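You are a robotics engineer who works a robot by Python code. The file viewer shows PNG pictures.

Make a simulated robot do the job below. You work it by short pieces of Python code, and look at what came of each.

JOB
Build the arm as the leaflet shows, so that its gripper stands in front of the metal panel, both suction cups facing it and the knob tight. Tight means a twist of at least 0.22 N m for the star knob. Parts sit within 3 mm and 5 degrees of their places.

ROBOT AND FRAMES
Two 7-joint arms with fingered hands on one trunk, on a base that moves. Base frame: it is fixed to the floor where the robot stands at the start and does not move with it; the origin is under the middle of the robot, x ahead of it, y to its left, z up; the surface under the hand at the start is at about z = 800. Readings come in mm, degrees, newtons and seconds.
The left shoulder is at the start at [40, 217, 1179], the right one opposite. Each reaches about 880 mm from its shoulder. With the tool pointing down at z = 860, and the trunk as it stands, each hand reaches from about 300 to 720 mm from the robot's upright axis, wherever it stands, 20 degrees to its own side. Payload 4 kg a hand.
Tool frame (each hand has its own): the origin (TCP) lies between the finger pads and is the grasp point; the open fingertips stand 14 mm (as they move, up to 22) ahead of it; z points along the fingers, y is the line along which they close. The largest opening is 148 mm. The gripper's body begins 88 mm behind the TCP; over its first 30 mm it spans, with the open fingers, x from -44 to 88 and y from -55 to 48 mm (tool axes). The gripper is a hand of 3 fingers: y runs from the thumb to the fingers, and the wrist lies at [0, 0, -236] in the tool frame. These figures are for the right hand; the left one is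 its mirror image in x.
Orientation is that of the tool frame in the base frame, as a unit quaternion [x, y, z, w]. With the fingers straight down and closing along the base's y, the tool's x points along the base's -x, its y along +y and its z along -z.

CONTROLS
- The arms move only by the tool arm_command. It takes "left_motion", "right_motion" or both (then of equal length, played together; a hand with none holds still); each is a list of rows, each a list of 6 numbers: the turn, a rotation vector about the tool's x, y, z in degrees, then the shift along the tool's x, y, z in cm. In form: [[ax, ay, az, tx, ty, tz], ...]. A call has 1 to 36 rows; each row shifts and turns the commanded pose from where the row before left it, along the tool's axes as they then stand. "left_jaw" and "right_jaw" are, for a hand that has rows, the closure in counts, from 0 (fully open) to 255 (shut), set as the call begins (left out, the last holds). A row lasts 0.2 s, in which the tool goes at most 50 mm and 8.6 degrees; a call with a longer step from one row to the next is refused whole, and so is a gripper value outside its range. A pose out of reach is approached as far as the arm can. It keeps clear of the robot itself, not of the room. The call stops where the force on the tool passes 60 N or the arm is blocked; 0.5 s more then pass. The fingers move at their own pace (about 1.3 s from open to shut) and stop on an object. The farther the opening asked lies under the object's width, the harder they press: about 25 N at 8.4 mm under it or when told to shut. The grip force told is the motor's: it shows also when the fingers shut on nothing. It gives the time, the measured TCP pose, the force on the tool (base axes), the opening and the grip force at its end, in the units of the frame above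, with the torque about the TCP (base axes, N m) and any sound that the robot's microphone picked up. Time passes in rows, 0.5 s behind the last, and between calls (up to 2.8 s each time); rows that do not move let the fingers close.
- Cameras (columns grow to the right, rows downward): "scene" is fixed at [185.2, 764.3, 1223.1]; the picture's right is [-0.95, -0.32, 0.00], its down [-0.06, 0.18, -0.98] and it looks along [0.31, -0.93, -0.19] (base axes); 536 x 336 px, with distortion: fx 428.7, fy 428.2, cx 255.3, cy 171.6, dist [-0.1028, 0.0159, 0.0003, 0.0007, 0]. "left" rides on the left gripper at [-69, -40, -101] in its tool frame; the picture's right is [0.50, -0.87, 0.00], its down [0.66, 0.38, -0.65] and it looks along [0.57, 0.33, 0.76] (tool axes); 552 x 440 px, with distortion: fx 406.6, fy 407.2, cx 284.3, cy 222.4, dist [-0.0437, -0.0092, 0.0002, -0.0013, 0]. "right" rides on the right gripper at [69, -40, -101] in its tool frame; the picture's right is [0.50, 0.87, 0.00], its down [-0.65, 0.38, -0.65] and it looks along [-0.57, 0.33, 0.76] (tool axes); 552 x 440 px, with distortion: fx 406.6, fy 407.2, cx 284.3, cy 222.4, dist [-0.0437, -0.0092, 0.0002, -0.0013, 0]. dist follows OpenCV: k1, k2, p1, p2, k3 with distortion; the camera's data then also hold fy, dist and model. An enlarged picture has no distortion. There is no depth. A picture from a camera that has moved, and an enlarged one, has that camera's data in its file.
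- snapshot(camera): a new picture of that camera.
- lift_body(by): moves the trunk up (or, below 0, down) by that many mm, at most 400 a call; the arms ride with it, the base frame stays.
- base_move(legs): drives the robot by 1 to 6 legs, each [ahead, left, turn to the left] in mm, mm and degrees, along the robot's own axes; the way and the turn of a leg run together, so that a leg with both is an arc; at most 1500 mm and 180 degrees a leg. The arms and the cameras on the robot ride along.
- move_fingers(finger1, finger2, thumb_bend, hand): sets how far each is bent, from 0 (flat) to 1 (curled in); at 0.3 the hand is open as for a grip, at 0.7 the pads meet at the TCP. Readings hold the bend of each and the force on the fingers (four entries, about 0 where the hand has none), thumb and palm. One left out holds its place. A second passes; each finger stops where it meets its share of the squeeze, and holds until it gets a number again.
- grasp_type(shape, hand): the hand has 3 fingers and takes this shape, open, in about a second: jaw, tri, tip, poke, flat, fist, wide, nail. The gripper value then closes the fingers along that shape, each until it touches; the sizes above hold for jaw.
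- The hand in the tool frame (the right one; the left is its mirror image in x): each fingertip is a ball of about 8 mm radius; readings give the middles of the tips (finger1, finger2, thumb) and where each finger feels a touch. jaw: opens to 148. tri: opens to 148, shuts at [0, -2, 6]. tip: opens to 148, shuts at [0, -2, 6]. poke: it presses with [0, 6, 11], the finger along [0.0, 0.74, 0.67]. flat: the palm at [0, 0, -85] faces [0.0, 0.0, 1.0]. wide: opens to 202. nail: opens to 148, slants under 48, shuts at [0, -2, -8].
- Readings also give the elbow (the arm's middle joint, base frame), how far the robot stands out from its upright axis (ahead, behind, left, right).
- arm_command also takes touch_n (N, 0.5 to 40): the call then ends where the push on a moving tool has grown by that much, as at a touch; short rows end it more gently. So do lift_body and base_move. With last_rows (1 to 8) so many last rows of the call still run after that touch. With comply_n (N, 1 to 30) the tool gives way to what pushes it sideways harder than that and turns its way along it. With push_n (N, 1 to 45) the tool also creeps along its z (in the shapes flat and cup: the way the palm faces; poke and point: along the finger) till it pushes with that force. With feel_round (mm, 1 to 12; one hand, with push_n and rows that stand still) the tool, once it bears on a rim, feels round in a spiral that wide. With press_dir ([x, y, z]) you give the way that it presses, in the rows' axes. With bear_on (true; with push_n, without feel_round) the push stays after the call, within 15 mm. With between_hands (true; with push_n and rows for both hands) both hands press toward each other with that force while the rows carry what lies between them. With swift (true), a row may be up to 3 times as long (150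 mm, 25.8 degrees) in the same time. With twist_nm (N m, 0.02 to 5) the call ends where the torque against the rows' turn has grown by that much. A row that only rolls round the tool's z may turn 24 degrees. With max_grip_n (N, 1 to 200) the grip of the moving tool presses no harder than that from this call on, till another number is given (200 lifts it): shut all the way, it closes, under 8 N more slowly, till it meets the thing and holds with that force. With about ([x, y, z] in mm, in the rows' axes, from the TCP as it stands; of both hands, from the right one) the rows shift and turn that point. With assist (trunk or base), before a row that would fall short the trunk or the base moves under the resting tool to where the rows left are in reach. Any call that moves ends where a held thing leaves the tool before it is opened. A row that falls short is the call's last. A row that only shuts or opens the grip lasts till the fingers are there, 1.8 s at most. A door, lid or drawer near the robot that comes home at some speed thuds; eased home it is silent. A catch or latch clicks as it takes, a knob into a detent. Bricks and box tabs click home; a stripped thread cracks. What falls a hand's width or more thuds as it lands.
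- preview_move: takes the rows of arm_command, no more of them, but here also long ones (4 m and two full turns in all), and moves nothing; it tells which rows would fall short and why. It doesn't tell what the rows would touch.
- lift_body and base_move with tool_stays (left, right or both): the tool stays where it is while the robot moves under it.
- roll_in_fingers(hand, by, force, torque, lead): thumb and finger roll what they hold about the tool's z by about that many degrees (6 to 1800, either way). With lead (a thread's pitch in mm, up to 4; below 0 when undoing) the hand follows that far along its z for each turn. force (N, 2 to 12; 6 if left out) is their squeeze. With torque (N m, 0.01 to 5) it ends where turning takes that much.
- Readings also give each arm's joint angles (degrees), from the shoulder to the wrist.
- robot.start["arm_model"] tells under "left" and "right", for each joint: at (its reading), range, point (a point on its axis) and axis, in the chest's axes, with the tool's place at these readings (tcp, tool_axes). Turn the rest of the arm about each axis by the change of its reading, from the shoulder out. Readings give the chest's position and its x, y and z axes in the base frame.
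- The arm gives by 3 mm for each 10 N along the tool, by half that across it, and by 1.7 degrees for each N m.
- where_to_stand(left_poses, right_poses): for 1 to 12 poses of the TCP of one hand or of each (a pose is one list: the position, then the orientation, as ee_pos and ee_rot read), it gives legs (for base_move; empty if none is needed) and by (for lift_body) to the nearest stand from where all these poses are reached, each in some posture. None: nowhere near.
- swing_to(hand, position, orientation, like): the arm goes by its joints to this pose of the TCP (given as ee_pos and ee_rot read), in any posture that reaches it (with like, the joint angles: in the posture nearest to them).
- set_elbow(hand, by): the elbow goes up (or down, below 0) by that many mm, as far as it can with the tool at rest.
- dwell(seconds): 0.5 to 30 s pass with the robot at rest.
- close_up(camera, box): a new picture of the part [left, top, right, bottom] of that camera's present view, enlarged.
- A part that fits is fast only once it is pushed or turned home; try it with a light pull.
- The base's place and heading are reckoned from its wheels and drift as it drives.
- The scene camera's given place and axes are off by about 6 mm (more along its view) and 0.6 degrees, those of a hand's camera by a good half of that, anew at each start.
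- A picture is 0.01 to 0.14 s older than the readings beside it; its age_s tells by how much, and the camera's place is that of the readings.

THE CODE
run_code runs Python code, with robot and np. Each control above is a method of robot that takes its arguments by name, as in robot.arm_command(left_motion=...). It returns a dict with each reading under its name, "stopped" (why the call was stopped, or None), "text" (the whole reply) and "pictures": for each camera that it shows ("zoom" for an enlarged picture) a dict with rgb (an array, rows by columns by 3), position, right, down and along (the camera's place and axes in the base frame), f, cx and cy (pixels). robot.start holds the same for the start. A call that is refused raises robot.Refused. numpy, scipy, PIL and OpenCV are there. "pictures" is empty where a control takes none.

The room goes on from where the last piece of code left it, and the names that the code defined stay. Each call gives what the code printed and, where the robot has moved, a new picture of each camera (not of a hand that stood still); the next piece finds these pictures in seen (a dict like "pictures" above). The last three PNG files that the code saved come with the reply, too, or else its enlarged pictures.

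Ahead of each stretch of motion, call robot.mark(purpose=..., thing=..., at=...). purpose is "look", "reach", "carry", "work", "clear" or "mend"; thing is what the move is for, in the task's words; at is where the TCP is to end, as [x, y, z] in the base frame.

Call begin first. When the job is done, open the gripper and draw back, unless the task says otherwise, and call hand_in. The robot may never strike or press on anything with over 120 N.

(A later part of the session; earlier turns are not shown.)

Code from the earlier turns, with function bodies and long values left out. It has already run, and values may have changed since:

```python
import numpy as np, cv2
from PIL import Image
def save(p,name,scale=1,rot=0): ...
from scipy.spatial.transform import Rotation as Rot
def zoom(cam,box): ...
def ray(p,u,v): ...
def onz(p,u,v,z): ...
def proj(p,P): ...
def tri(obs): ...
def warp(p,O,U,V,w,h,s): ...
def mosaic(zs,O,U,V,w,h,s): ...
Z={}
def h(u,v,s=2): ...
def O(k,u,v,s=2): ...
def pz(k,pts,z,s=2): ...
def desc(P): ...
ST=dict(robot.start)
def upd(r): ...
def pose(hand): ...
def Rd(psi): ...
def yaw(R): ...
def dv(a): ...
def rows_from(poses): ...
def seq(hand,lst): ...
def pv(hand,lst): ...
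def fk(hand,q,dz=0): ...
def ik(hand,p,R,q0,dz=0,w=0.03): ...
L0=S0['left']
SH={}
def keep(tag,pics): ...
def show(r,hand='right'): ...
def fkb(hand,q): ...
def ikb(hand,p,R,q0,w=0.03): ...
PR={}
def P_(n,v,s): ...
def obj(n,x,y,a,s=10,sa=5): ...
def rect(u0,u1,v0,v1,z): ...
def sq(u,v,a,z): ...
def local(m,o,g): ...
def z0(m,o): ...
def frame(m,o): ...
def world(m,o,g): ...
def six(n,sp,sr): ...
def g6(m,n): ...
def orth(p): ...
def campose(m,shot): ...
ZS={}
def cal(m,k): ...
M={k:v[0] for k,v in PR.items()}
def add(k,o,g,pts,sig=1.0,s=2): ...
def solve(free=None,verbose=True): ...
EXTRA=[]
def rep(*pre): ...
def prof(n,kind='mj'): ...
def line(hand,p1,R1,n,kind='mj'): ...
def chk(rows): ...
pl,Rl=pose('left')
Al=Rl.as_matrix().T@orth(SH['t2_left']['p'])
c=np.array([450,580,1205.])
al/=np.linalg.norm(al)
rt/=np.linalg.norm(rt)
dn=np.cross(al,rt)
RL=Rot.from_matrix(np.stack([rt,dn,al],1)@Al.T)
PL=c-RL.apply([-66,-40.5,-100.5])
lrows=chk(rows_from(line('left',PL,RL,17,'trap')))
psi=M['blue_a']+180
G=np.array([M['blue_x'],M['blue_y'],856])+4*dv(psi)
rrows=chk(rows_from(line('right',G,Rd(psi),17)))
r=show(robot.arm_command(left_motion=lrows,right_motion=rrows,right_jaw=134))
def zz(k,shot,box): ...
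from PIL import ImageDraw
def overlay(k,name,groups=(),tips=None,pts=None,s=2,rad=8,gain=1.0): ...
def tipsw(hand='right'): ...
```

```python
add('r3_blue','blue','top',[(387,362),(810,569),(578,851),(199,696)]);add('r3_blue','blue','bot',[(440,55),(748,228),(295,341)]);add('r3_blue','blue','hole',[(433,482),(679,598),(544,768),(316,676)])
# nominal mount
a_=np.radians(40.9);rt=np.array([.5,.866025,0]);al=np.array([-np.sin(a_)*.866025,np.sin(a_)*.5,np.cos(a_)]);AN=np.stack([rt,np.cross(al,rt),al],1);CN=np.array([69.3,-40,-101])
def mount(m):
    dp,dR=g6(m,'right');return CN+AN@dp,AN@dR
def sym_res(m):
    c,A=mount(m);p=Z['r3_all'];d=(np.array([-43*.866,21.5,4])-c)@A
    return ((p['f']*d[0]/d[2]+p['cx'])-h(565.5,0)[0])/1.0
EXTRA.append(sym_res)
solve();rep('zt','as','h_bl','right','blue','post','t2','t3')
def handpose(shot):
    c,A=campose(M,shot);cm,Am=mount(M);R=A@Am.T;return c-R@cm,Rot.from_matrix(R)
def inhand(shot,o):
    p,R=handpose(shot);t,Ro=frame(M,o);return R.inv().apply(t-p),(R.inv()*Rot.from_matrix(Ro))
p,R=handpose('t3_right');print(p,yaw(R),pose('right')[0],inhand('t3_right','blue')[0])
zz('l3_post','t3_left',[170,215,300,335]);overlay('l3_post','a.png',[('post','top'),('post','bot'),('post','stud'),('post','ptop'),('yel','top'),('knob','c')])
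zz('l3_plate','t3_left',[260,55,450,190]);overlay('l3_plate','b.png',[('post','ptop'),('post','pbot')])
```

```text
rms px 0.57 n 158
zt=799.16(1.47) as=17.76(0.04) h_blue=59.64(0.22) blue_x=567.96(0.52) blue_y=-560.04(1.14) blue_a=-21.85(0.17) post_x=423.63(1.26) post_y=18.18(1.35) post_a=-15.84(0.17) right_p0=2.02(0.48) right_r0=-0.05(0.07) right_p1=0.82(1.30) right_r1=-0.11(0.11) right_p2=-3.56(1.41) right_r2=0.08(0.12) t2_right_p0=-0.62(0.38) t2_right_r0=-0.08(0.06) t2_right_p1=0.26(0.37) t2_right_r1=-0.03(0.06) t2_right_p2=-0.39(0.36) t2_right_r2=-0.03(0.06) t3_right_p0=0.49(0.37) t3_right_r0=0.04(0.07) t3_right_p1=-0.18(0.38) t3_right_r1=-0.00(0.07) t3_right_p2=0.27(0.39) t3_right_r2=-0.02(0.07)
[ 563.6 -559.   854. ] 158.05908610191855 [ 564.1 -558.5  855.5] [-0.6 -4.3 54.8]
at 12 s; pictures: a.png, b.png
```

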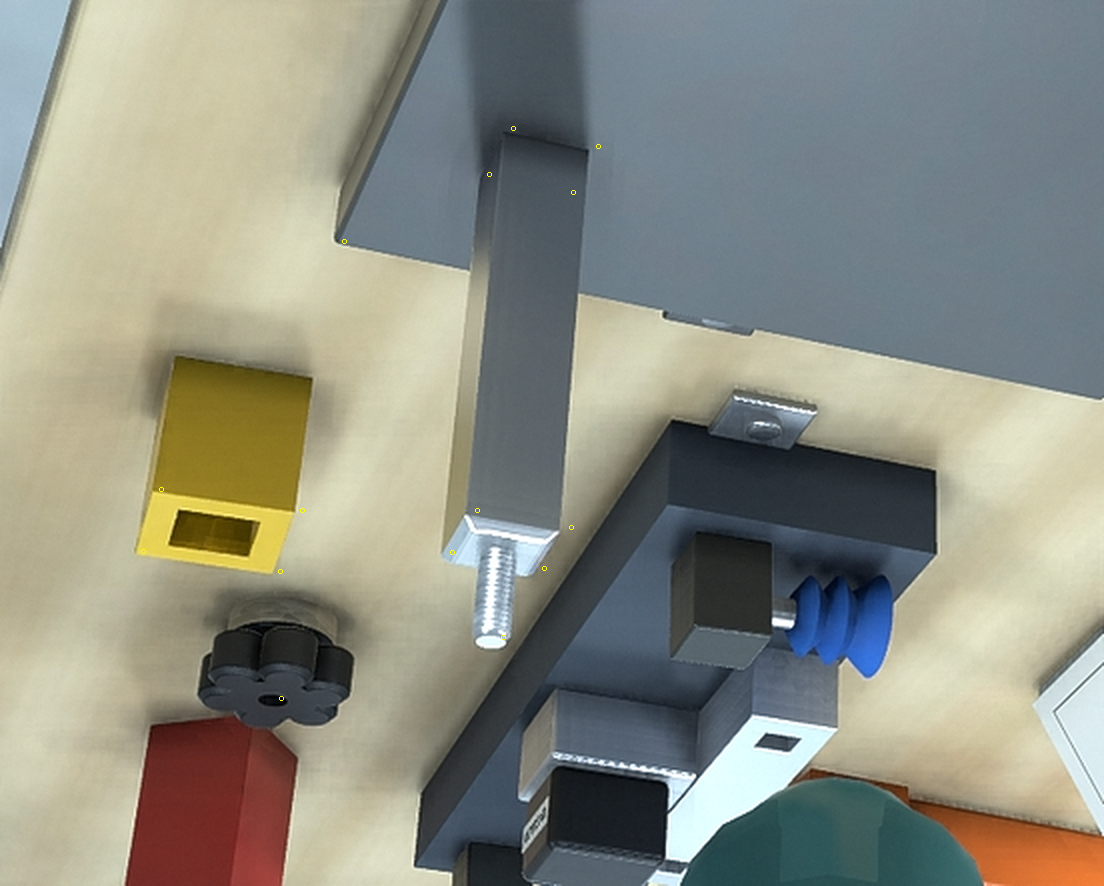

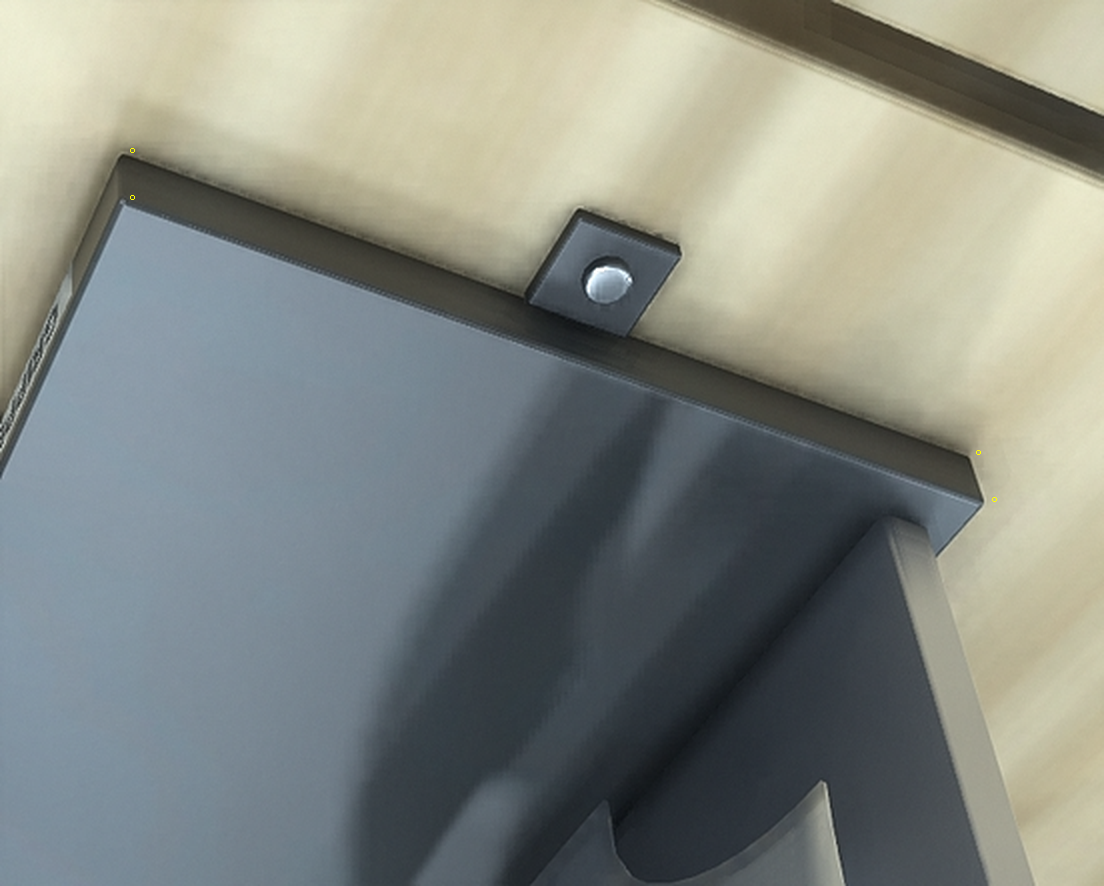

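```python
add('l3_post','post','bot',[(504,132),(588,150)]);add('l3_post','post','top',[(467,515),(559,532),(442,557),(533,573)]);add('l3_post','post','stud',[(490,642)]);add('l3_post','post','ptop',[(335,242)]);add('l3_post','knob','c',[(272,700)])
add('l3_post','yel','top',[(153,491),(295,511),(272,573),(136,552)]);add('l3_post','yel','bot',[(175,356),(312,378)])
add('l3_plate','post','ptop',[(122,201),(985,503)]);add('l3_plate','post','pbot',[(122,154),(970,457)])
add('l3_post','tray','bot',[(672,421),(936,471)]);add('l3_post','tray','top',[(668,505),(936,553),(415,865)])
add('r2_cup','tray','bot',[(196,59),(786,274)]);add('r2_cup','tray','top',[(239,234),(858,451)]);add('r1_cup','tray','top',[(338,470),(747,268)])
add('s_tray','tray','top',[(163,459),(850,244)]);add('s_tray','tray','bot',[(162,546),(848,320)])
solve(verbose=False)
for o,k,u,v in (('cupA','r_tray',312,115),('cupB','r1_cup',597,268)):
    P=onz(cal(M,k),*h(u,v),M['zt']+M['h_tray']+26);print(o,P);P_(o+'_x',P[0],10);P_(o+'_y',P[1],10);M[o+'_x'],M[o+'_y']=P[:2]
add('r2_cup','cupA','top',[(613,629),(790,692),(655,809),(487,750)]);add('r2_cup','cupA','bot',[(556,423),(717,483)])
add('r_tray','cupA','top',[(312,45),(376,114),(313,184),(248,115)],1.5)
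add('r1_cup','cupB','top',[(511,236),(634,177),(684,301),(561,360)],1.5);add('r1_cup','cupB','bot',[(502,188),(624,128)],1.5)
add('l3_post','cupB','top',[(693,626),(773,633),(746,668),(670,659)]);add('l3_post','cupB','bot',[(696,532),(773,541)])
add('r2_cross','cross','holeR',[(487,251),(565,273),(516,323),(437,302)]);add('l3_post','cross','top',[(751,714),(837,727)])
add('r2_cross','cross','box',[(521,668),(762,724),(640,824),(407,768)],2.5);add('r_tray','cross','box',[(645,412),(715,484),(611,574),(537,500)],2)
add('r2_cross','cross','stop',[(756,531)],2);add('r2_cross','cross','sbot',[(730,381)],2);add('s_tray','cross','sbot',[(603,381),(662,348)],1.5)
solve();rep('zt','as','h','L','ap','pl_','tr_','bar','box','st_','cb');rep('scene','right','left','odo');rep('blue','beam','post','knob','cross','cup');rep('t0','t1','t2','t3')
print(inhand('t3_right','blue')[0])
```

```text
cupA [ 413.5 -370.5  850.9]
cupB [ 475.9 -148.7  850.9]
rms px 0.68 n 232
  bad ('r2_cup', 'cupA', 'top', 1) [612.5 628.5] [3.  1.4]
  bad ('r2_cup', 'cupA', 'bot', 1) [555.5 422.5] [-2.9 -0.7]
zt=799.33(1.42) as=17.76(0.03) hs=10.53(0.03) h_blue=59.60(0.21) h_yel=39.34(0.17) L=200.05(0.29) h_tall=39.61(0.18) h_small=27.55(0.14) hsm=8.34(0.07) ap=9.91(0.04) h_plate=15.51(0.24) h_post=95.96(0.25) h_stud=118.01(0.34) pl_u0=-34.29(0.18) pl_u1=164.64(0.32) pl_v0=-49.32(0.22) pl_v1=309.93(0.59) tr_u=38.16(0.11) tr_v=134.99(0.22) h_tray=25.81(0.16) bar_u=12.76(0.11) bar_v=64.89(0.17) h_bar=21.63(0.19) bar_c=39.33(0.51) hv=49.92(0.20) hh=5.41(0.09) box_u=17.07(0.29) box_v=14.00(0.35) box_c=1.57(0.58) h_box=47.03(0.37) st_v=17.52(0.50) st_u0=-18.04(0.30) cb_u=10.67(0.09) cb_v=10.48(0.10) h_cb=27.31(0.19) h_knob=25.41(0.29)
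scene_p0=0.17(1.43) scene_r0=-0.10(0.04) scene_p1=-4.12(1.69) scene_r1=0.32(0.06) scene_p2=-1.65(1.90) scene_r2=-0.24(0.09) right_p0=1.99(0.40) right_r0=-0.06(0.06) right_p1=0.50(1.17) right_r1=-0.11(0.07) right_p2=-3.96(1.32) right_r2=0.01(0.07) left_p0=3.29(0.98) left_r0=-0.10(0.08) left_p1=-1.83(1.27) left_r1=0.23(0.09) left_p2=1.68(1.36) left_r2=-0.04(0.09) odo_x=-1.11(1.06) odo_y=0.76(1.15) odo_a=-0.15(0.08)
blue_x=568.12(0.48) blue_y=-560.52(0.92) blue_a=-21.79(0.12) beam_x=713.61(0.50) beam_y=-440.83(0.89) beam_a=160.07(0.08) post_x=423.19(0.57) post_y=17.24(0.76) post_a=-15.76(0.08) cross_x=444.44(0.67) cross_y=-259.70(0.81) cross_a=-15.75(0.13) cupA_x=412.84(0.49) cupA_y=-370.09(0.85) cupA_a=-17.04(0.45) cupB_x=475.76(0.53) cupB_y=-148.88(0.77) cupB_a=-15.54(0.65) knob_x=348.25(0.54) knob_y=-256.75(0.85) knob_a=0.00(5.00)
t0_right_p0=0.03(0.48) t0_right_r0=-0.00(0.06) t0_right_p1=0.10(0.46) t0_right_r1=0.01(0.07) t0_right_p2=-0.06(0.43) t0_right_r2=0.03(0.07) t2_right_p0=-0.57(0.37) t2_right_r0=-0.07(0.06) t2_right_p1=0.28(0.36) t2_right_r1=-0.03(0.06) t2_right_p2=-0.39(0.35) t2_right_r2=-0.03(0.06) t0_left_p0=0.05(0.49) t0_left_r0=0.01(0.07) t0_left_p1=0.07(0.47) t0_left_r1=0.02(0.07) t0_left_p2=-0.04(0.48) t0_left_r2=0.01(0.07) t1_right_p0=0.04(0.47) t1_right_r0=0.04(0.06) t1_right_p1=-0.20(0.45) t1_right_r1=-0.00(0.06) t1_right_p2=0.08(0.45) t1_right_r2=0.01(0.06) t3_right_p0=0.43(0.37) t3_right_r0=0.04(0.07) t3_right_p1=-0.17(0.37) t3_right_r1=0.00(0.07) t3_right_p2=0.27(0.37) t3_right_r2=-0.01(0.07) t3_left_p0=0.05(0.49) t3_left_r0=-0.01(0.07) t3_left_p1=-0.12(0.47) t3_left_r1=-0.01(0.07) t3_left_p2=0.09(0.48) t3_left_r2=-0.01(0.07)
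[-0.2 -4.6 54.7]
at 12 s; pictures: none, as the robot has not moved
```

```python
Z0=[0.]*6
robot.mark(purpose='reach',thing='blue spacer',at=[float(x) for x in G])
r=show(robot.arm_command(right_motion=[Z0],right_jaw=255,max_grip_n=15))
```

```text
stopped None | t 14.2 | pos [ 564.2 -558.5  855. ] yaw 158.14 zaxis [    1.7     1.1 -1000. ] F [0.0, -0.4, -0.6] T [0.0, 0.02, 0.04]
  gap 36.5 grip 15.2 ff [13.1, 12.7, 0.0, 0.0, 8.6, 0.0] tips [[21.9, 10.8, 5.1], [-23.8, 12.5, 5.0], [0.5, -21.3, 4.0]] q [78.1, 79.4, -95.1, 50.7, -107.2, 89.8, -16.2]
   left_mean force : [0.21, -0.03, 0.17]
   right_mean force : [0.07, -0.08, -0.15]
   right_touch : [[16.6, 11.0, 5.2], [-19.1, 12.7, 5.3], [-0.2, -14.5, 3.9]]
   right joints allow a turn about the tool's z of : [190.0, -150.0]
at 14 s; pictures: scene, right
```

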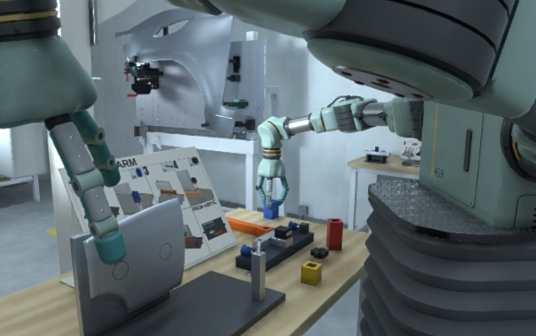

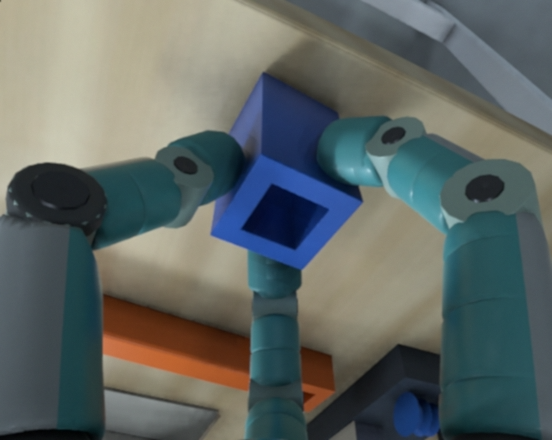

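```python
keep('t4',seen)
def newobj(n,x,y,z,a,s=6,sa=4,st=2):
    for k,v,sg in (('x',x,s),('y',y,s),('z',z,s),('a',a,sa),('rx',0,st),('ry',0,st)): P_(n+'_'+k,v,sg);M[n+'_'+k]=float(v)
p,R=pose('right');c=p+R.apply([-1,3.3,54.7]);newobj('blue.4',c[0],c[1],799.3,-21.8)
zz('r4_blue','t4_right',[160,60,420,280]);overlay('r4_blue','a.png',[('blue.4','top'),('blue.4','bot'),('blue.4','hole')])
zz('s4_blue','t4_scene',[235,170,315,225]);overlay('s4_blue','b.png',[('blue.4','top'),('blue.4','bot')],tipsw())
```

```text
at 14 s; pictures: a.png, b.png
```

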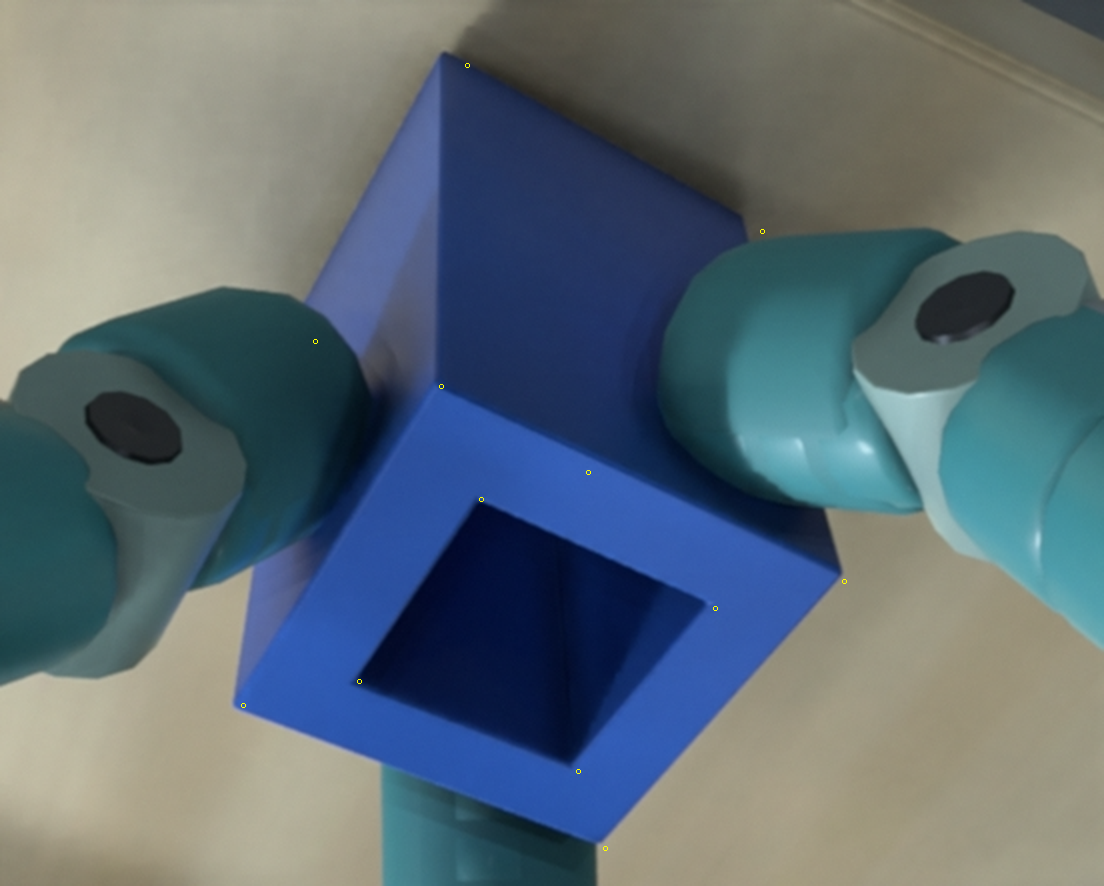

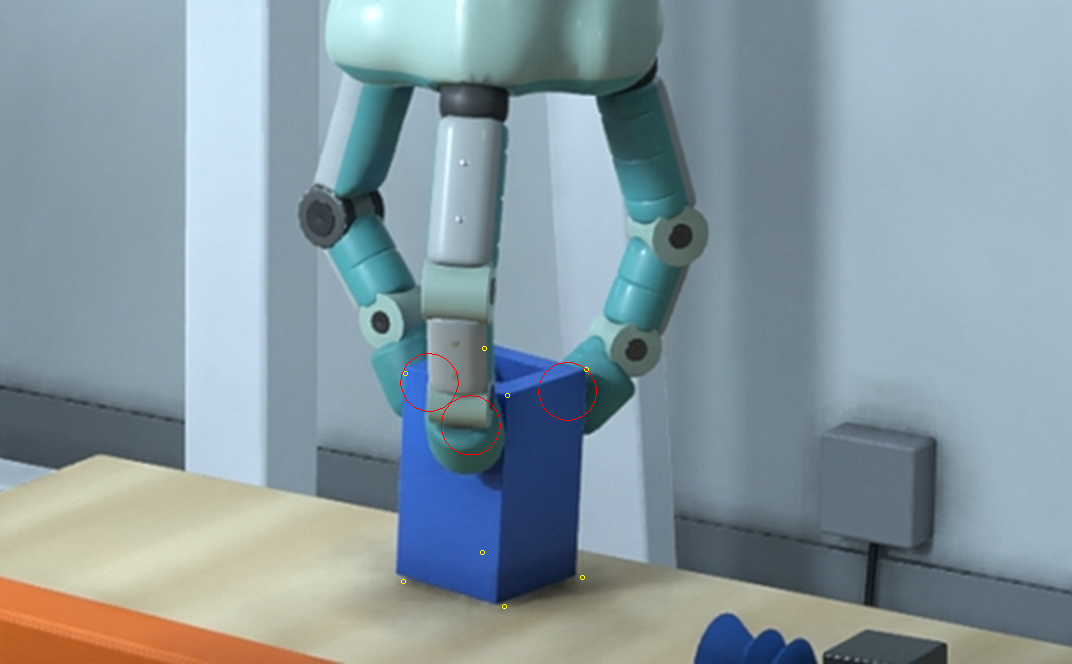

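```python
add('r4_blue','blue.4','top',[(437,387),(843,574),(598,844),(233,705)]);add('r4_blue','blue.4','bot',[(444,50),(742,215)]);add('r4_blue','blue.4','hole',[(478,497),(711,603),(572,768),(350,683)])
add('s4_blue','blue.4','bot',[(397,573),(497,603),(576,573)]);add('s4_blue','blue.4','top',[(587,370),(506,394)],1.5)
solve(free=lambda n:n.startswith(('blue.4','t4_')));rep('blue.4','t4')
ti,Ri=inhand('t4_right','blue.4');print(ti)
def Rz(a): return Rot.from_euler('z',a,degrees=True)
def tcp_for(ti,Ri,pos,a):
    R=Rz(a)*Ri.inv();return np.array(pos)-R.apply(ti),R
def bez(p0,R0,p1,R1,up0,up1,n,kind='trap',rv=None,r0=0.08,r1=0.92):
    p0=np.array(p0,float);p1=np.array(p1,float)
    u0=np.array([0,0,up0]) if np.isscalar(up0) else np.array(up0);u1=np.array([0,0,up1]) if np.isscalar(up1) else np.array(up1)
    t=np.linspace(0,1,600)[:,None]
    B=(1-t)**3*p0+3*(1-t)**2*t*(p0+u0)+3*(1-t)*t**2*(p1+u1)+t**3*p1
    s=np.r_[0,np.cumsum(np.linalg.norm(np.diff(B,axis=0),axis=1))];s/=s[-1]
    if rv is None: rv=(R1*R0.inv()).as_rotvec()
    out=[(p0,R0)]
    for x in prof(n,kind):
        w=np.clip((x-r0)/(r1-r0),0,1)
        out.append((np.array([np.interp(x,s,B[:,i]) for i in range(3)]),Rot.from_rotvec(rv*w)*R0))
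    return out
ZP=M['zt']+M['h_plate']
Hp,HR=tcp_for(ti,Ri,[M['post_x'],M['post_y'],ZP+118+10],M['post_a']);print(Hp,yaw(HR),HR.as_matrix()[:,2]*1000)
p0,R0=handpose('t4_right');print(p0,pose('right')[0])
path=bez(p0,R0,Hp,HR,190,60,22);rows=chk(rows_from(path));print(np.array([p for p,_ in path]))
print(robot.preview_move(right_motion=rows)['text'])
```

```text
rms px 0.67 n 247
  bad ('r2_cup', 'cupA', 'top', 1) [612.5 628.5] [3.  1.4]
  bad ('r2_cup', 'cupA', 'bot', 1) [555.5 422.5] [-2.9 -0.7]
blue.4_x=564.03(0.29) blue.4_y=-558.15(0.54) blue.4_z=800.21(0.29) blue.4_a=-22.32(0.19) blue.4_rx=0.01(0.17) blue.4_ry=-2.18(0.16) t4_right_p0=0.21(0.31) t4_right_r0=0.00(0.08) t4_right_p1=-0.03(0.47) t4_right_r1=0.02(0.07) t4_right_p2=0.03(0.36) t4_right_r2=0.00(0.08)
[-0.6  0.2 53.6]
[425.2  16.  996.4] 164.62562971453704 [ -35.9   10.9 -999.3]
[ 564.  -558.8  853.8] [ 564.2 -558.5  855. ]
rows 22 max turn 0.5 max step 39.0
[[ 564.  -558.8  853.8]
 [ 563.9 -558.8  857.8]
 [ 563.6 -557.4  869.8]
 [ 562.2 -551.7  889. ]
 [ 558.8 -537.4  913. ]
 [ 552.7 -512.1  937.9]
 [ 545.  -480.2  958.8]
 [ 536.7 -445.8  975.3]
 [ 528.1 -410.2  988.4]
 [ 519.3 -373.7  999.1]
 [ 510.3 -336.8 1007.7]
 [ 501.3 -299.5 1014.6]
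 [ 492.3 -262.  1020.1]
 [ 483.2 -224.3 1024.1]
 [ 474.1 -186.5 1026.8]
 [ 464.9 -148.7 1028.2]
 [ 455.8 -110.8 1028. ]
 [ 446.6  -72.9 1026.1]
 [ 438.2  -38.  1021.9]
 [ 431.7  -11.3 1016.1]
 [ 427.4    6.8 1008.6]
 [ 425.4   15.1 1000.3]
 [ 425.2   16.   996.4]]
every row is in reach
right fingertips at the last pose, as now bent (base frame): [[409.0, -3.0, 994.0], [420.0, 42.0, 994.0], [446.0, 10.0, 994.0]]
at 14 s; pictures: scene
```

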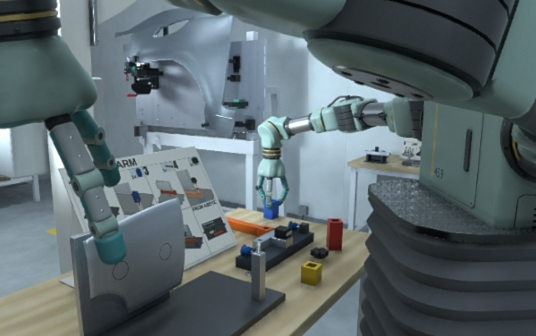

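```python
robot.mark(purpose='carry',thing='blue spacer',at=[float(Hp[0]),float(Hp[1]),float(Hp[2]-128)])
r=show(robot.arm_command(right_motion=rows))
def pics(tag):
    keep(tag,{c:robot.snapshot(camera=c)['pictures'][c] for c in ('scene','right')})
pics('t5')
def predict(shot,name,ti,Ri):
    p,R=handpose(shot);c=p+R.apply(ti);Ro=R*Ri;a=Ro.as_euler('ZYX',degrees=True)
    newobj(name,c[0],c[1],c[2],a[0]);M[name+'_ry']=a[1];M[name+'_rx']=a[2]
predict('t5_right','blue.5',ti,Ri)
gr=[('blue.5','top'),('blue.5','bot'),('post','top'),('post','stud'),('post','bot')]
zz('r5','t5_right',[130,0,450,285]);overlay('r5','a.png',gr+[('blue.5','hole')])
zz('s5','t5_scene',[205,190,315,275]);overlay('s5','b.png',gr)
zz('l5','t3_left',[170,265,290,365]);overlay('l5','c.png',gr)
```

```text
stopped stopped in row 7 (right hand): the held thing left the tool; the commanded pose is now the measured one | t 16.1 | pos [ 552.6 -501.   943.9] yaw 158.81 zaxis [    6.1     1.7 -1000. ] F [0.1, -1.2, -0.6] T [0.03, 0.03, 0.01]
  gap 18.1 grip 15.0 ff [0.0, 0.0, 0.1, 0.0, 0.0, 0.1] tips [[5.0, 2.5, 0.3], [-7.4, 2.8, -0.2], [-0.5, -8.7, 1.2]] q [90.6, 85.8, -90.1, 72.5, -125.5, 109.6, -9.3]
   right joints allow a turn about the tool's z of : [180.0, -160.0]
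   stopped in row 7 (right hand) : the held thing left the tool; the commanded pose is now the measured one
at 17 s; pictures: scene, right, a.png, b.png, c.png
```

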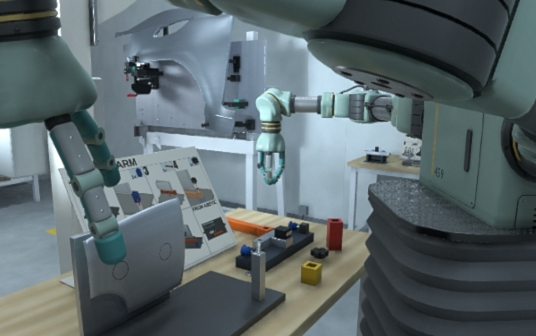

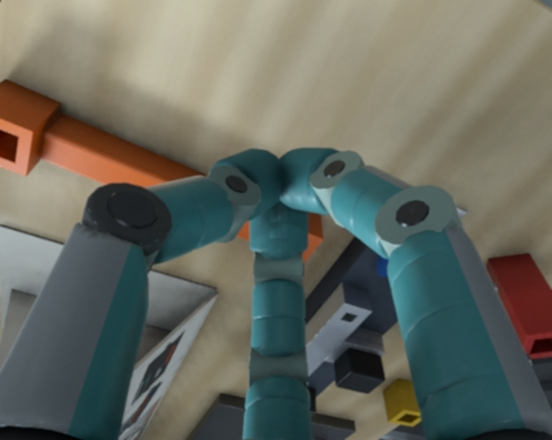

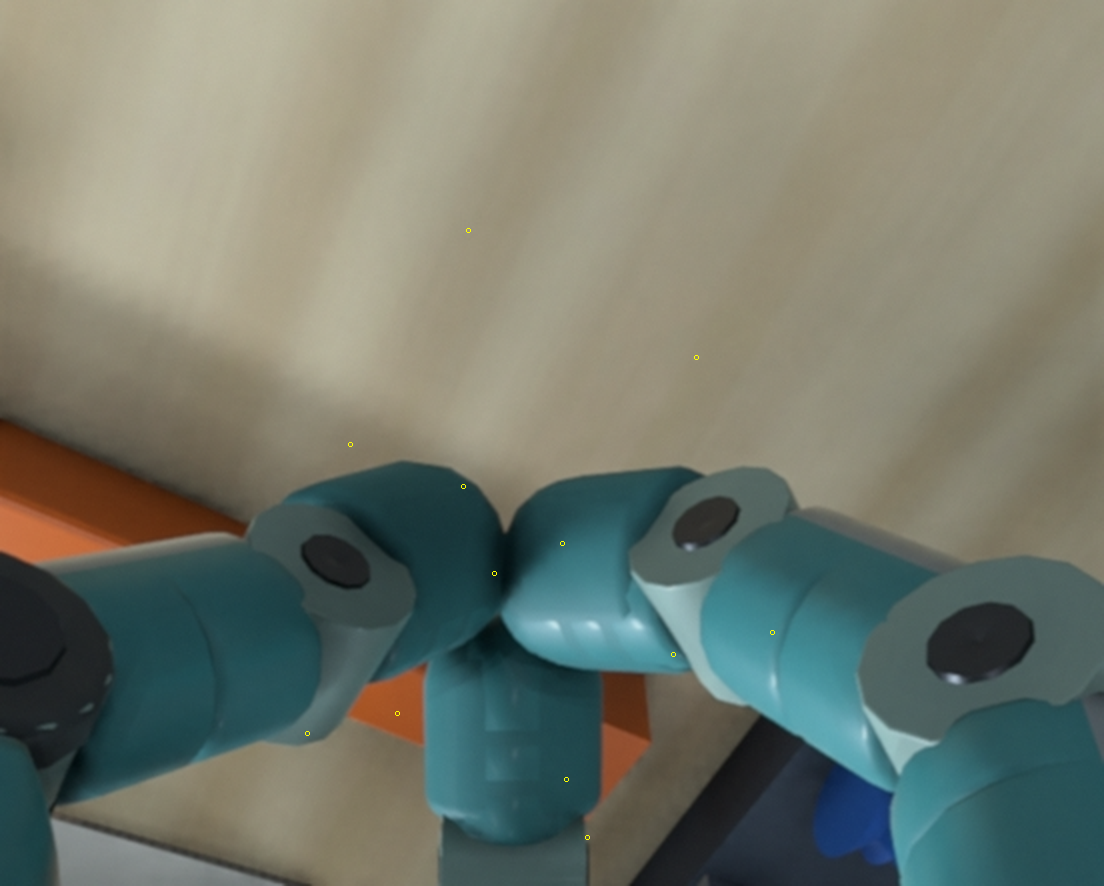

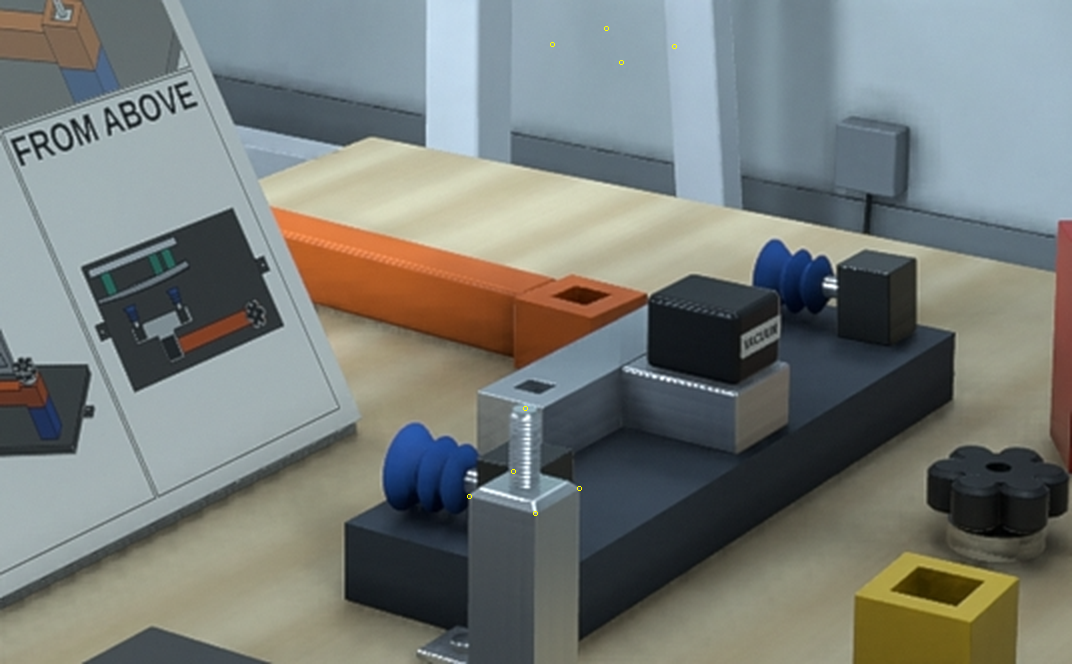

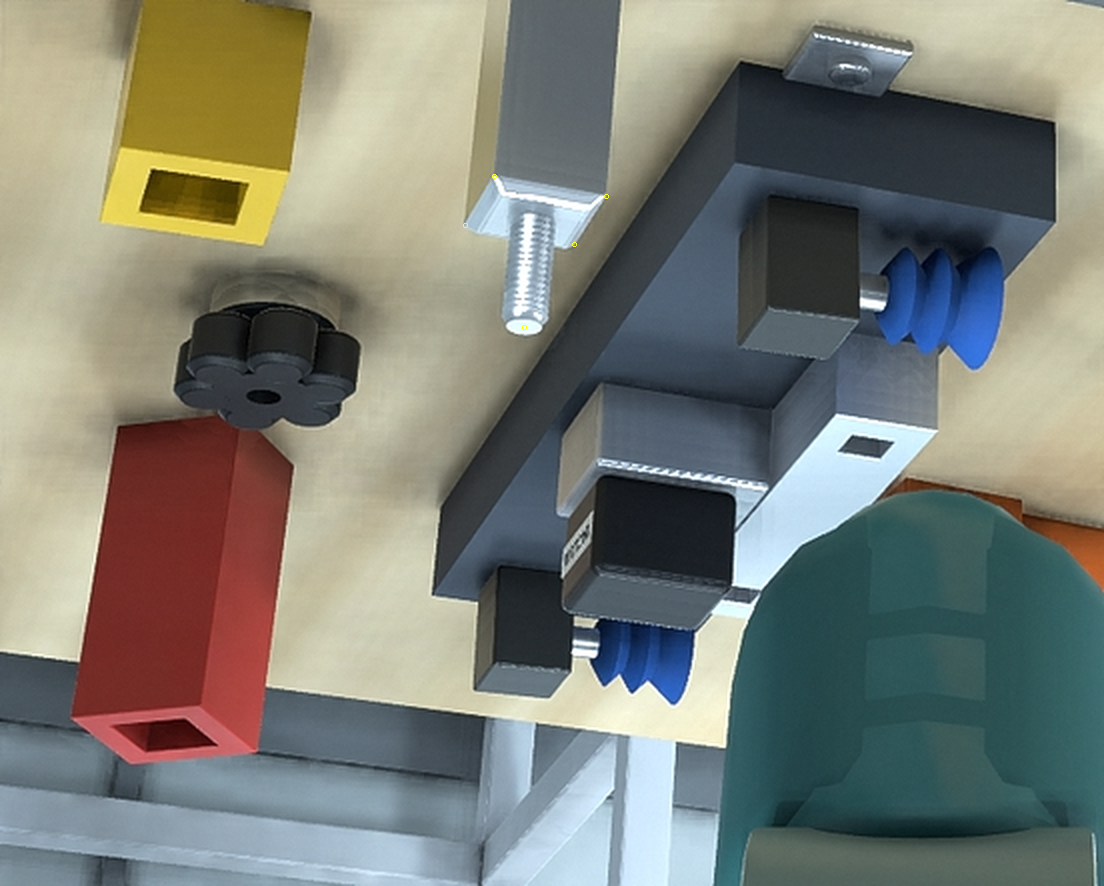

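```python
print(r['text'])
save(zoom('scene',[200,150,400,336]),'a.png',2)
save(zoom('left',[130,280,350,440]),'b.png',2)
save(robot.snapshot(camera='left')['pictures']['left'],'c.png',2)
```

```text
t: 16.1
left_ee_pos: [456.7, 482.7, 1121.3]
left_ee_rot: [0.885, -0.453, 0.059, 0.09]
left_force: [-0.6, 0.3, 0.0]
left_ft_torque: [-0.01, 0.02, -0.02]
left_finger_gap: 147.8
left_finger_force: 0.1
left_shape: jaw
left_bend: [0.3, 0.3, 0.3]
left_finger forces: [0.0, 0.0, 0.1, 0.1, 0.0, 0.1]
left_fingertips: [[-70.9, 41.4, 6.1], [70.9, 41.3, 5.1], [-0.3, -82.3, 6.5]]
left_joint angles: [108.7, 38.7, -92.0, 60.9, -115.4, 128.6, -2.2]
left_elbow: [178.3, 527.7, 1272.7]
right_ee_pos: [552.6, -501.0, 943.9]
right_ee_rot: [-0.565, 0.825, -0.001, 0.003]
right_force: [0.1, -1.2, -0.6]
right_ft_torque: [0.03, 0.03, 0.01]
right_finger_gap: 18.1
right_finger_force: 15.0
right_shape: jaw
right_bend: [0.73, 0.72, 0.66]
right_finger forces: [0.0, 0.0, 0.1, 0.0, 0.0, 0.1]
right_fingertips: [[5.0, 2.5, 0.3], [-7.4, 2.8, -0.2], [-0.5, -8.7, 1.2]]
right_joint angles: [90.6, 85.8, -90.1, 72.5, -125.5, 109.6, -9.3]
right_elbow: [268.9, -495.8, 1181.1]
right joints allow a turn about the tool's z of: [180.0, -160.0]
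trunk travel left (down, up): [-350.0, 155.0]
robot x, y, heading: [-4.7, 26.5, 18.1]
stands out: [670.0, 276.0, 483.0, 782.0]
chest position: [2.1, 25.0, 1178.7]
chest axes: [[0.9507, 0.3101, -0.0042], [-0.3101, 0.9507, 0.0019], [0.0046, -0.0005, 1.0]]
stopped in row 7 (right hand): the held thing left the tool; the commanded pose is now the measured one
at 17 s; pictures: a.png, b.png, c.png
```

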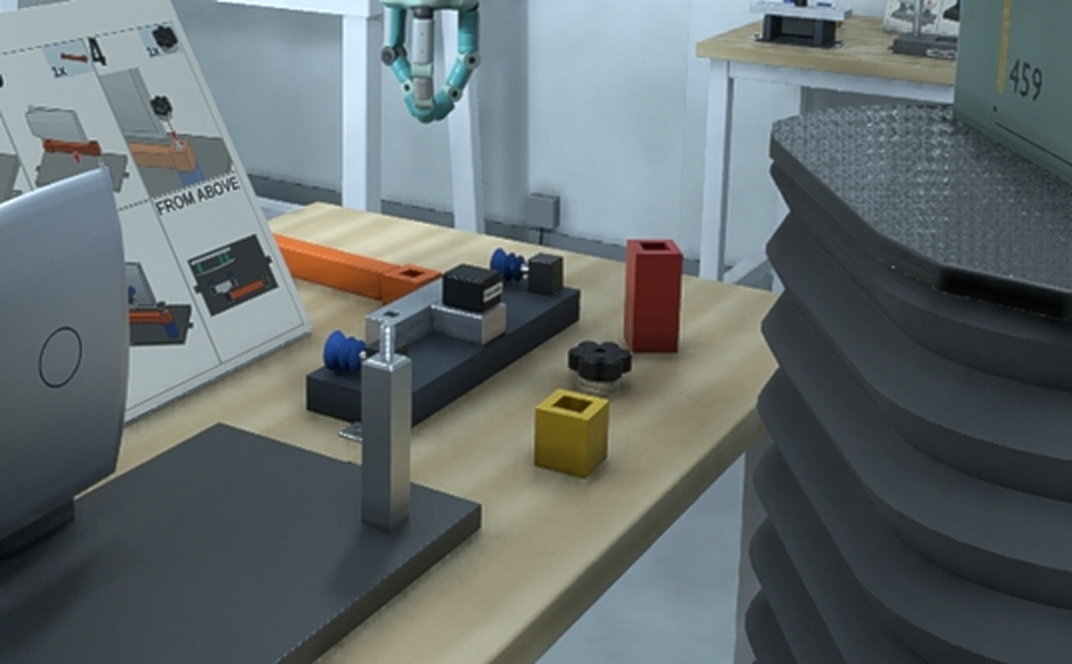

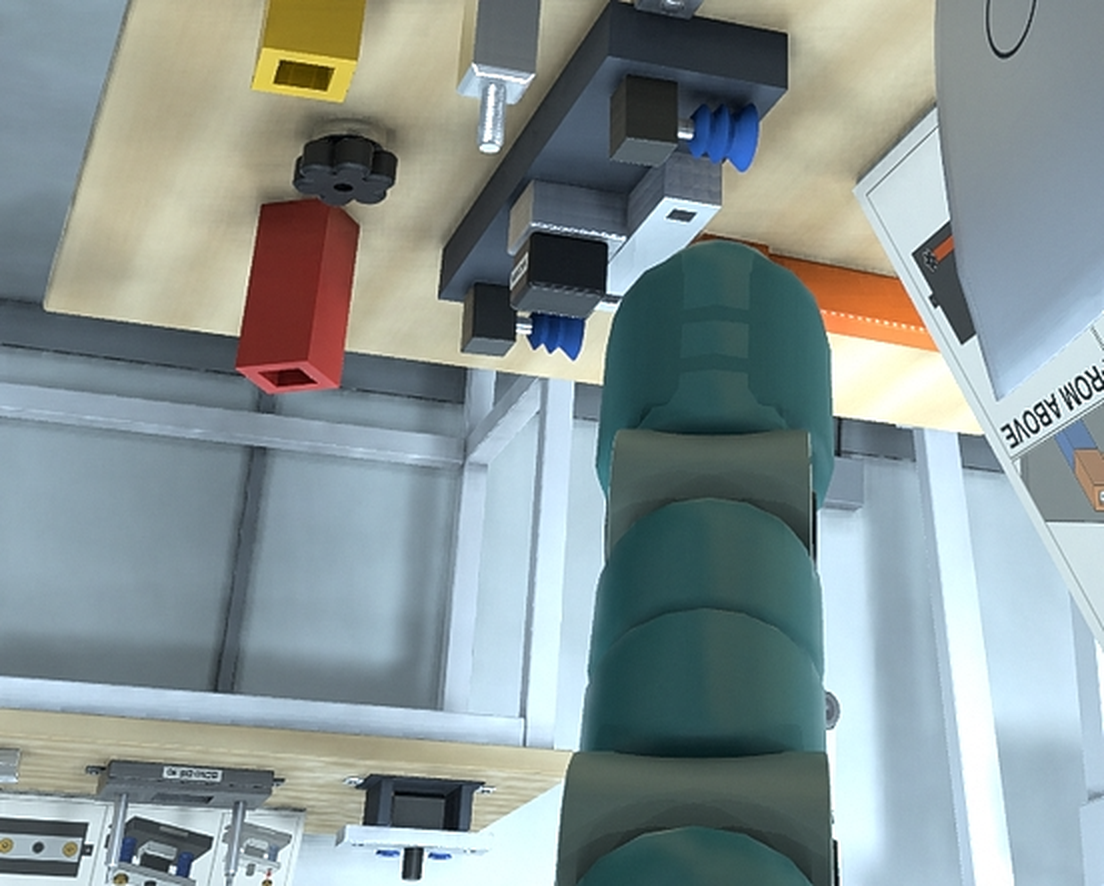

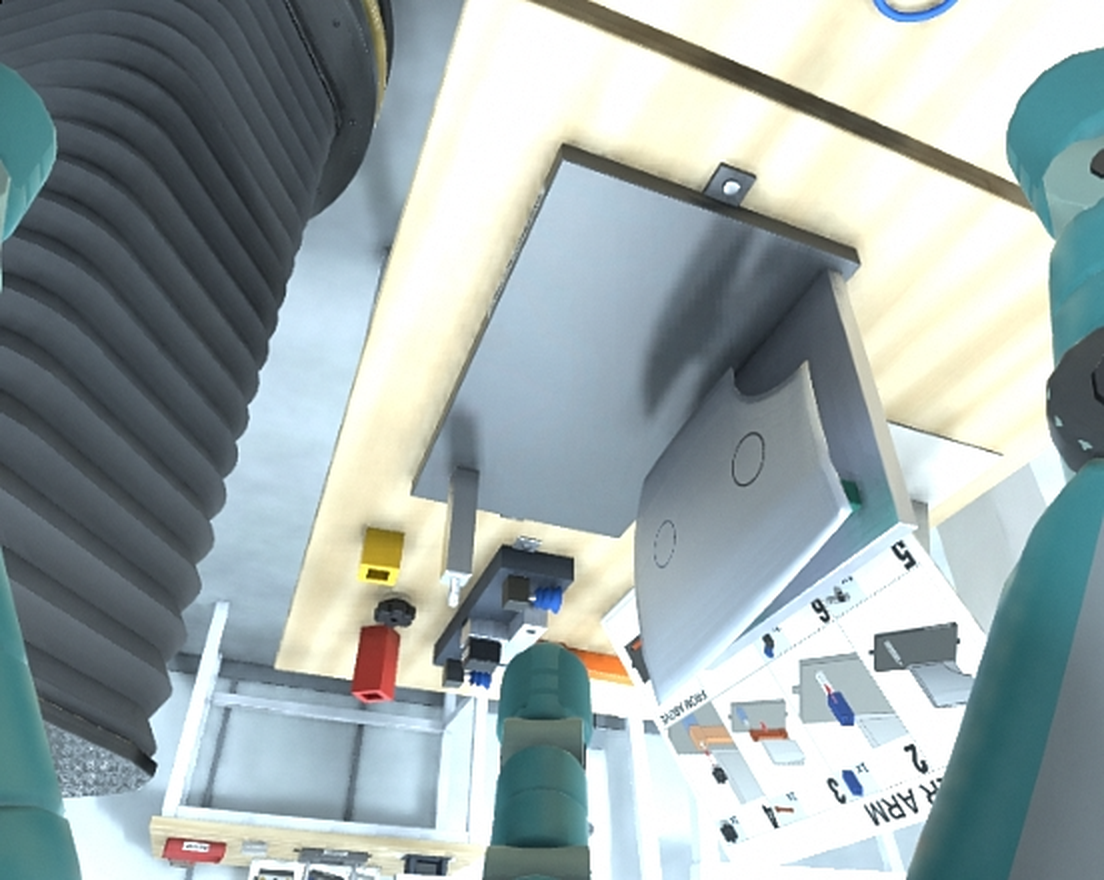

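```python
for n in [n for n in PR if n.startswith('blue.5')]: del PR[n]
print('table corner',onz(cal(M,'l5')|dict(f=L0['f'],fy=L0['fy'],cx=L0['cx'],cy=L0['cy'],dist=L0['dist']),138,333,799),onz(cal(M,'s5'),*h(372,137),799))
def cam_pose(c,al,rt):
    al=np.array(al,float);al/=np.linalg.norm(al);rt=np.array(rt,float);rt=rt-al*(al@rt);rt/=np.linalg.norm(rt)
    R=Rot.from_matrix(np.stack([rt,np.cross(al,rt),al],1)@AN.T);return np.array(c,float)-R.apply(CN),R
print(SH['t5_right']['p']['right'])
P1,R1=cam_pose([270,-760,1130],[0.05,0.02,-1],[-1,0.1,0]);print(P1,R1.as_matrix()[:,2]*100)
p0,R0=pose('right');path=bez(p0,R0,P1,R1,40,0,14);rows=chk(rows_from(path))
print(robot.preview_move(right_motion=rows)['text'])
robot.mark(purpose='mend',thing='blue spacer',at=[float(x) for x in P1])
r=show(robot.arm_command(right_motion=rows,right_jaw=0))
```

```text
table corner [ 177.  -476.6  799. ] [ 708.9 -639.7  799. ]
[-1.  -0.2 -0. ]
[ 275.9 -763.  1001.3] [ -2.7 -63.6 -77.1]
rows 14 max turn 4.6 max step 35.8
every row is in reach
right fingertips at the last pose, as now bent (base frame): [[268.0, -768.0, 998.0], [275.0, -761.0, 993.0], [279.0, -770.0, 999.0]]
stopped None | t 20.6 | pos [ 273.4 -762.1 1002.9] yaw 149.70 zaxis [ -26.9 -636.1 -771.1] F [1.3, 0.1, -0.8] T [-0.02, -0.01, -0.01]
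  gap 147.3 grip 0.1 ff [0.0, 0.0, 0.1, 0.0, 0.0, 0.0] tips [[71.7, 41.2, 5.7], [-71.1, 40.9, 5.9], [-0.2, -81.8, 5.4]] q [70.8, 127.4, -86.9, 96.5, -145.5, 85.9, 9.7]
   right joints allow a turn about the tool's z of : [180.0, -310.0]
at 21 s; pictures: scene, right
```

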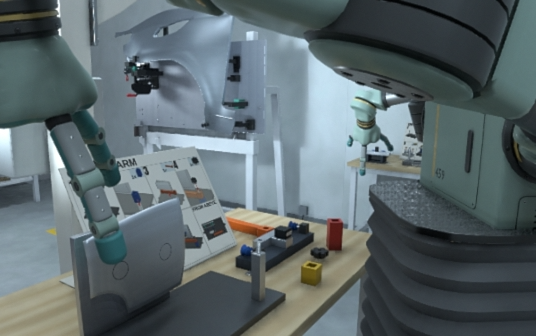

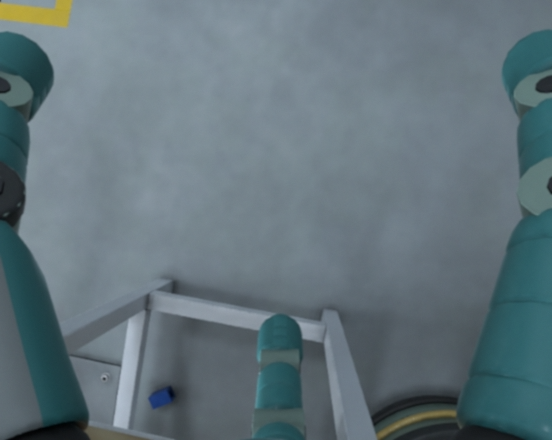

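```python
print(r['text'][-400:])
keep('t6',seen)
zz('r6_blue','t6_right',[120,365,205,433]);save(Z['r6_blue'],'a.png',2)
zz('r6_tab','t6_right',[50,250,290,440]);overlay('r6_tab','b.png',gain=1.4)
zz('r6_tab2','t6_right',[240,250,480,440]);overlay('r6_tab2','c.png',gain=1.4)
p6=SH['t6_right']['p']
for n,u,v,z in [('blue',161,397,18),('leg back',167,281,0),('leg front',330,311,0),('table edge',100,428,799)]: print(n,onz(p6,u,v,z))
```

```text
70.8, 127.4, -86.9, 96.5, -145.5, 85.9, 9.7]
right_elbow: [17.8, -521.4, 1243.3]
right joints allow a turn about the tool's z of: [180.0, -310.0]
trunk travel left (down, up): [-350.0, 155.0]
robot x, y, heading: [-4.6, 26.5, 18.1]
stands out: [669.0, 276.0, 482.0, 909.0]
chest position: [-0.6, 23.4, 1177.8]
chest axes: [[0.9507, 0.3102, -0.0024], [-0.3102, 0.9507, 0.0012], [0.0026, -0.0004, 1.0]]
blue [ 726.4 -277.    18. ]
leg back [ 677.1 -603.8    0. ]
leg front [ 225.1 -478.2    0. ]
table edge [ 460.8 -592.1  799. ]
at 21 s; pictures: a.png, b.png, c.png
```

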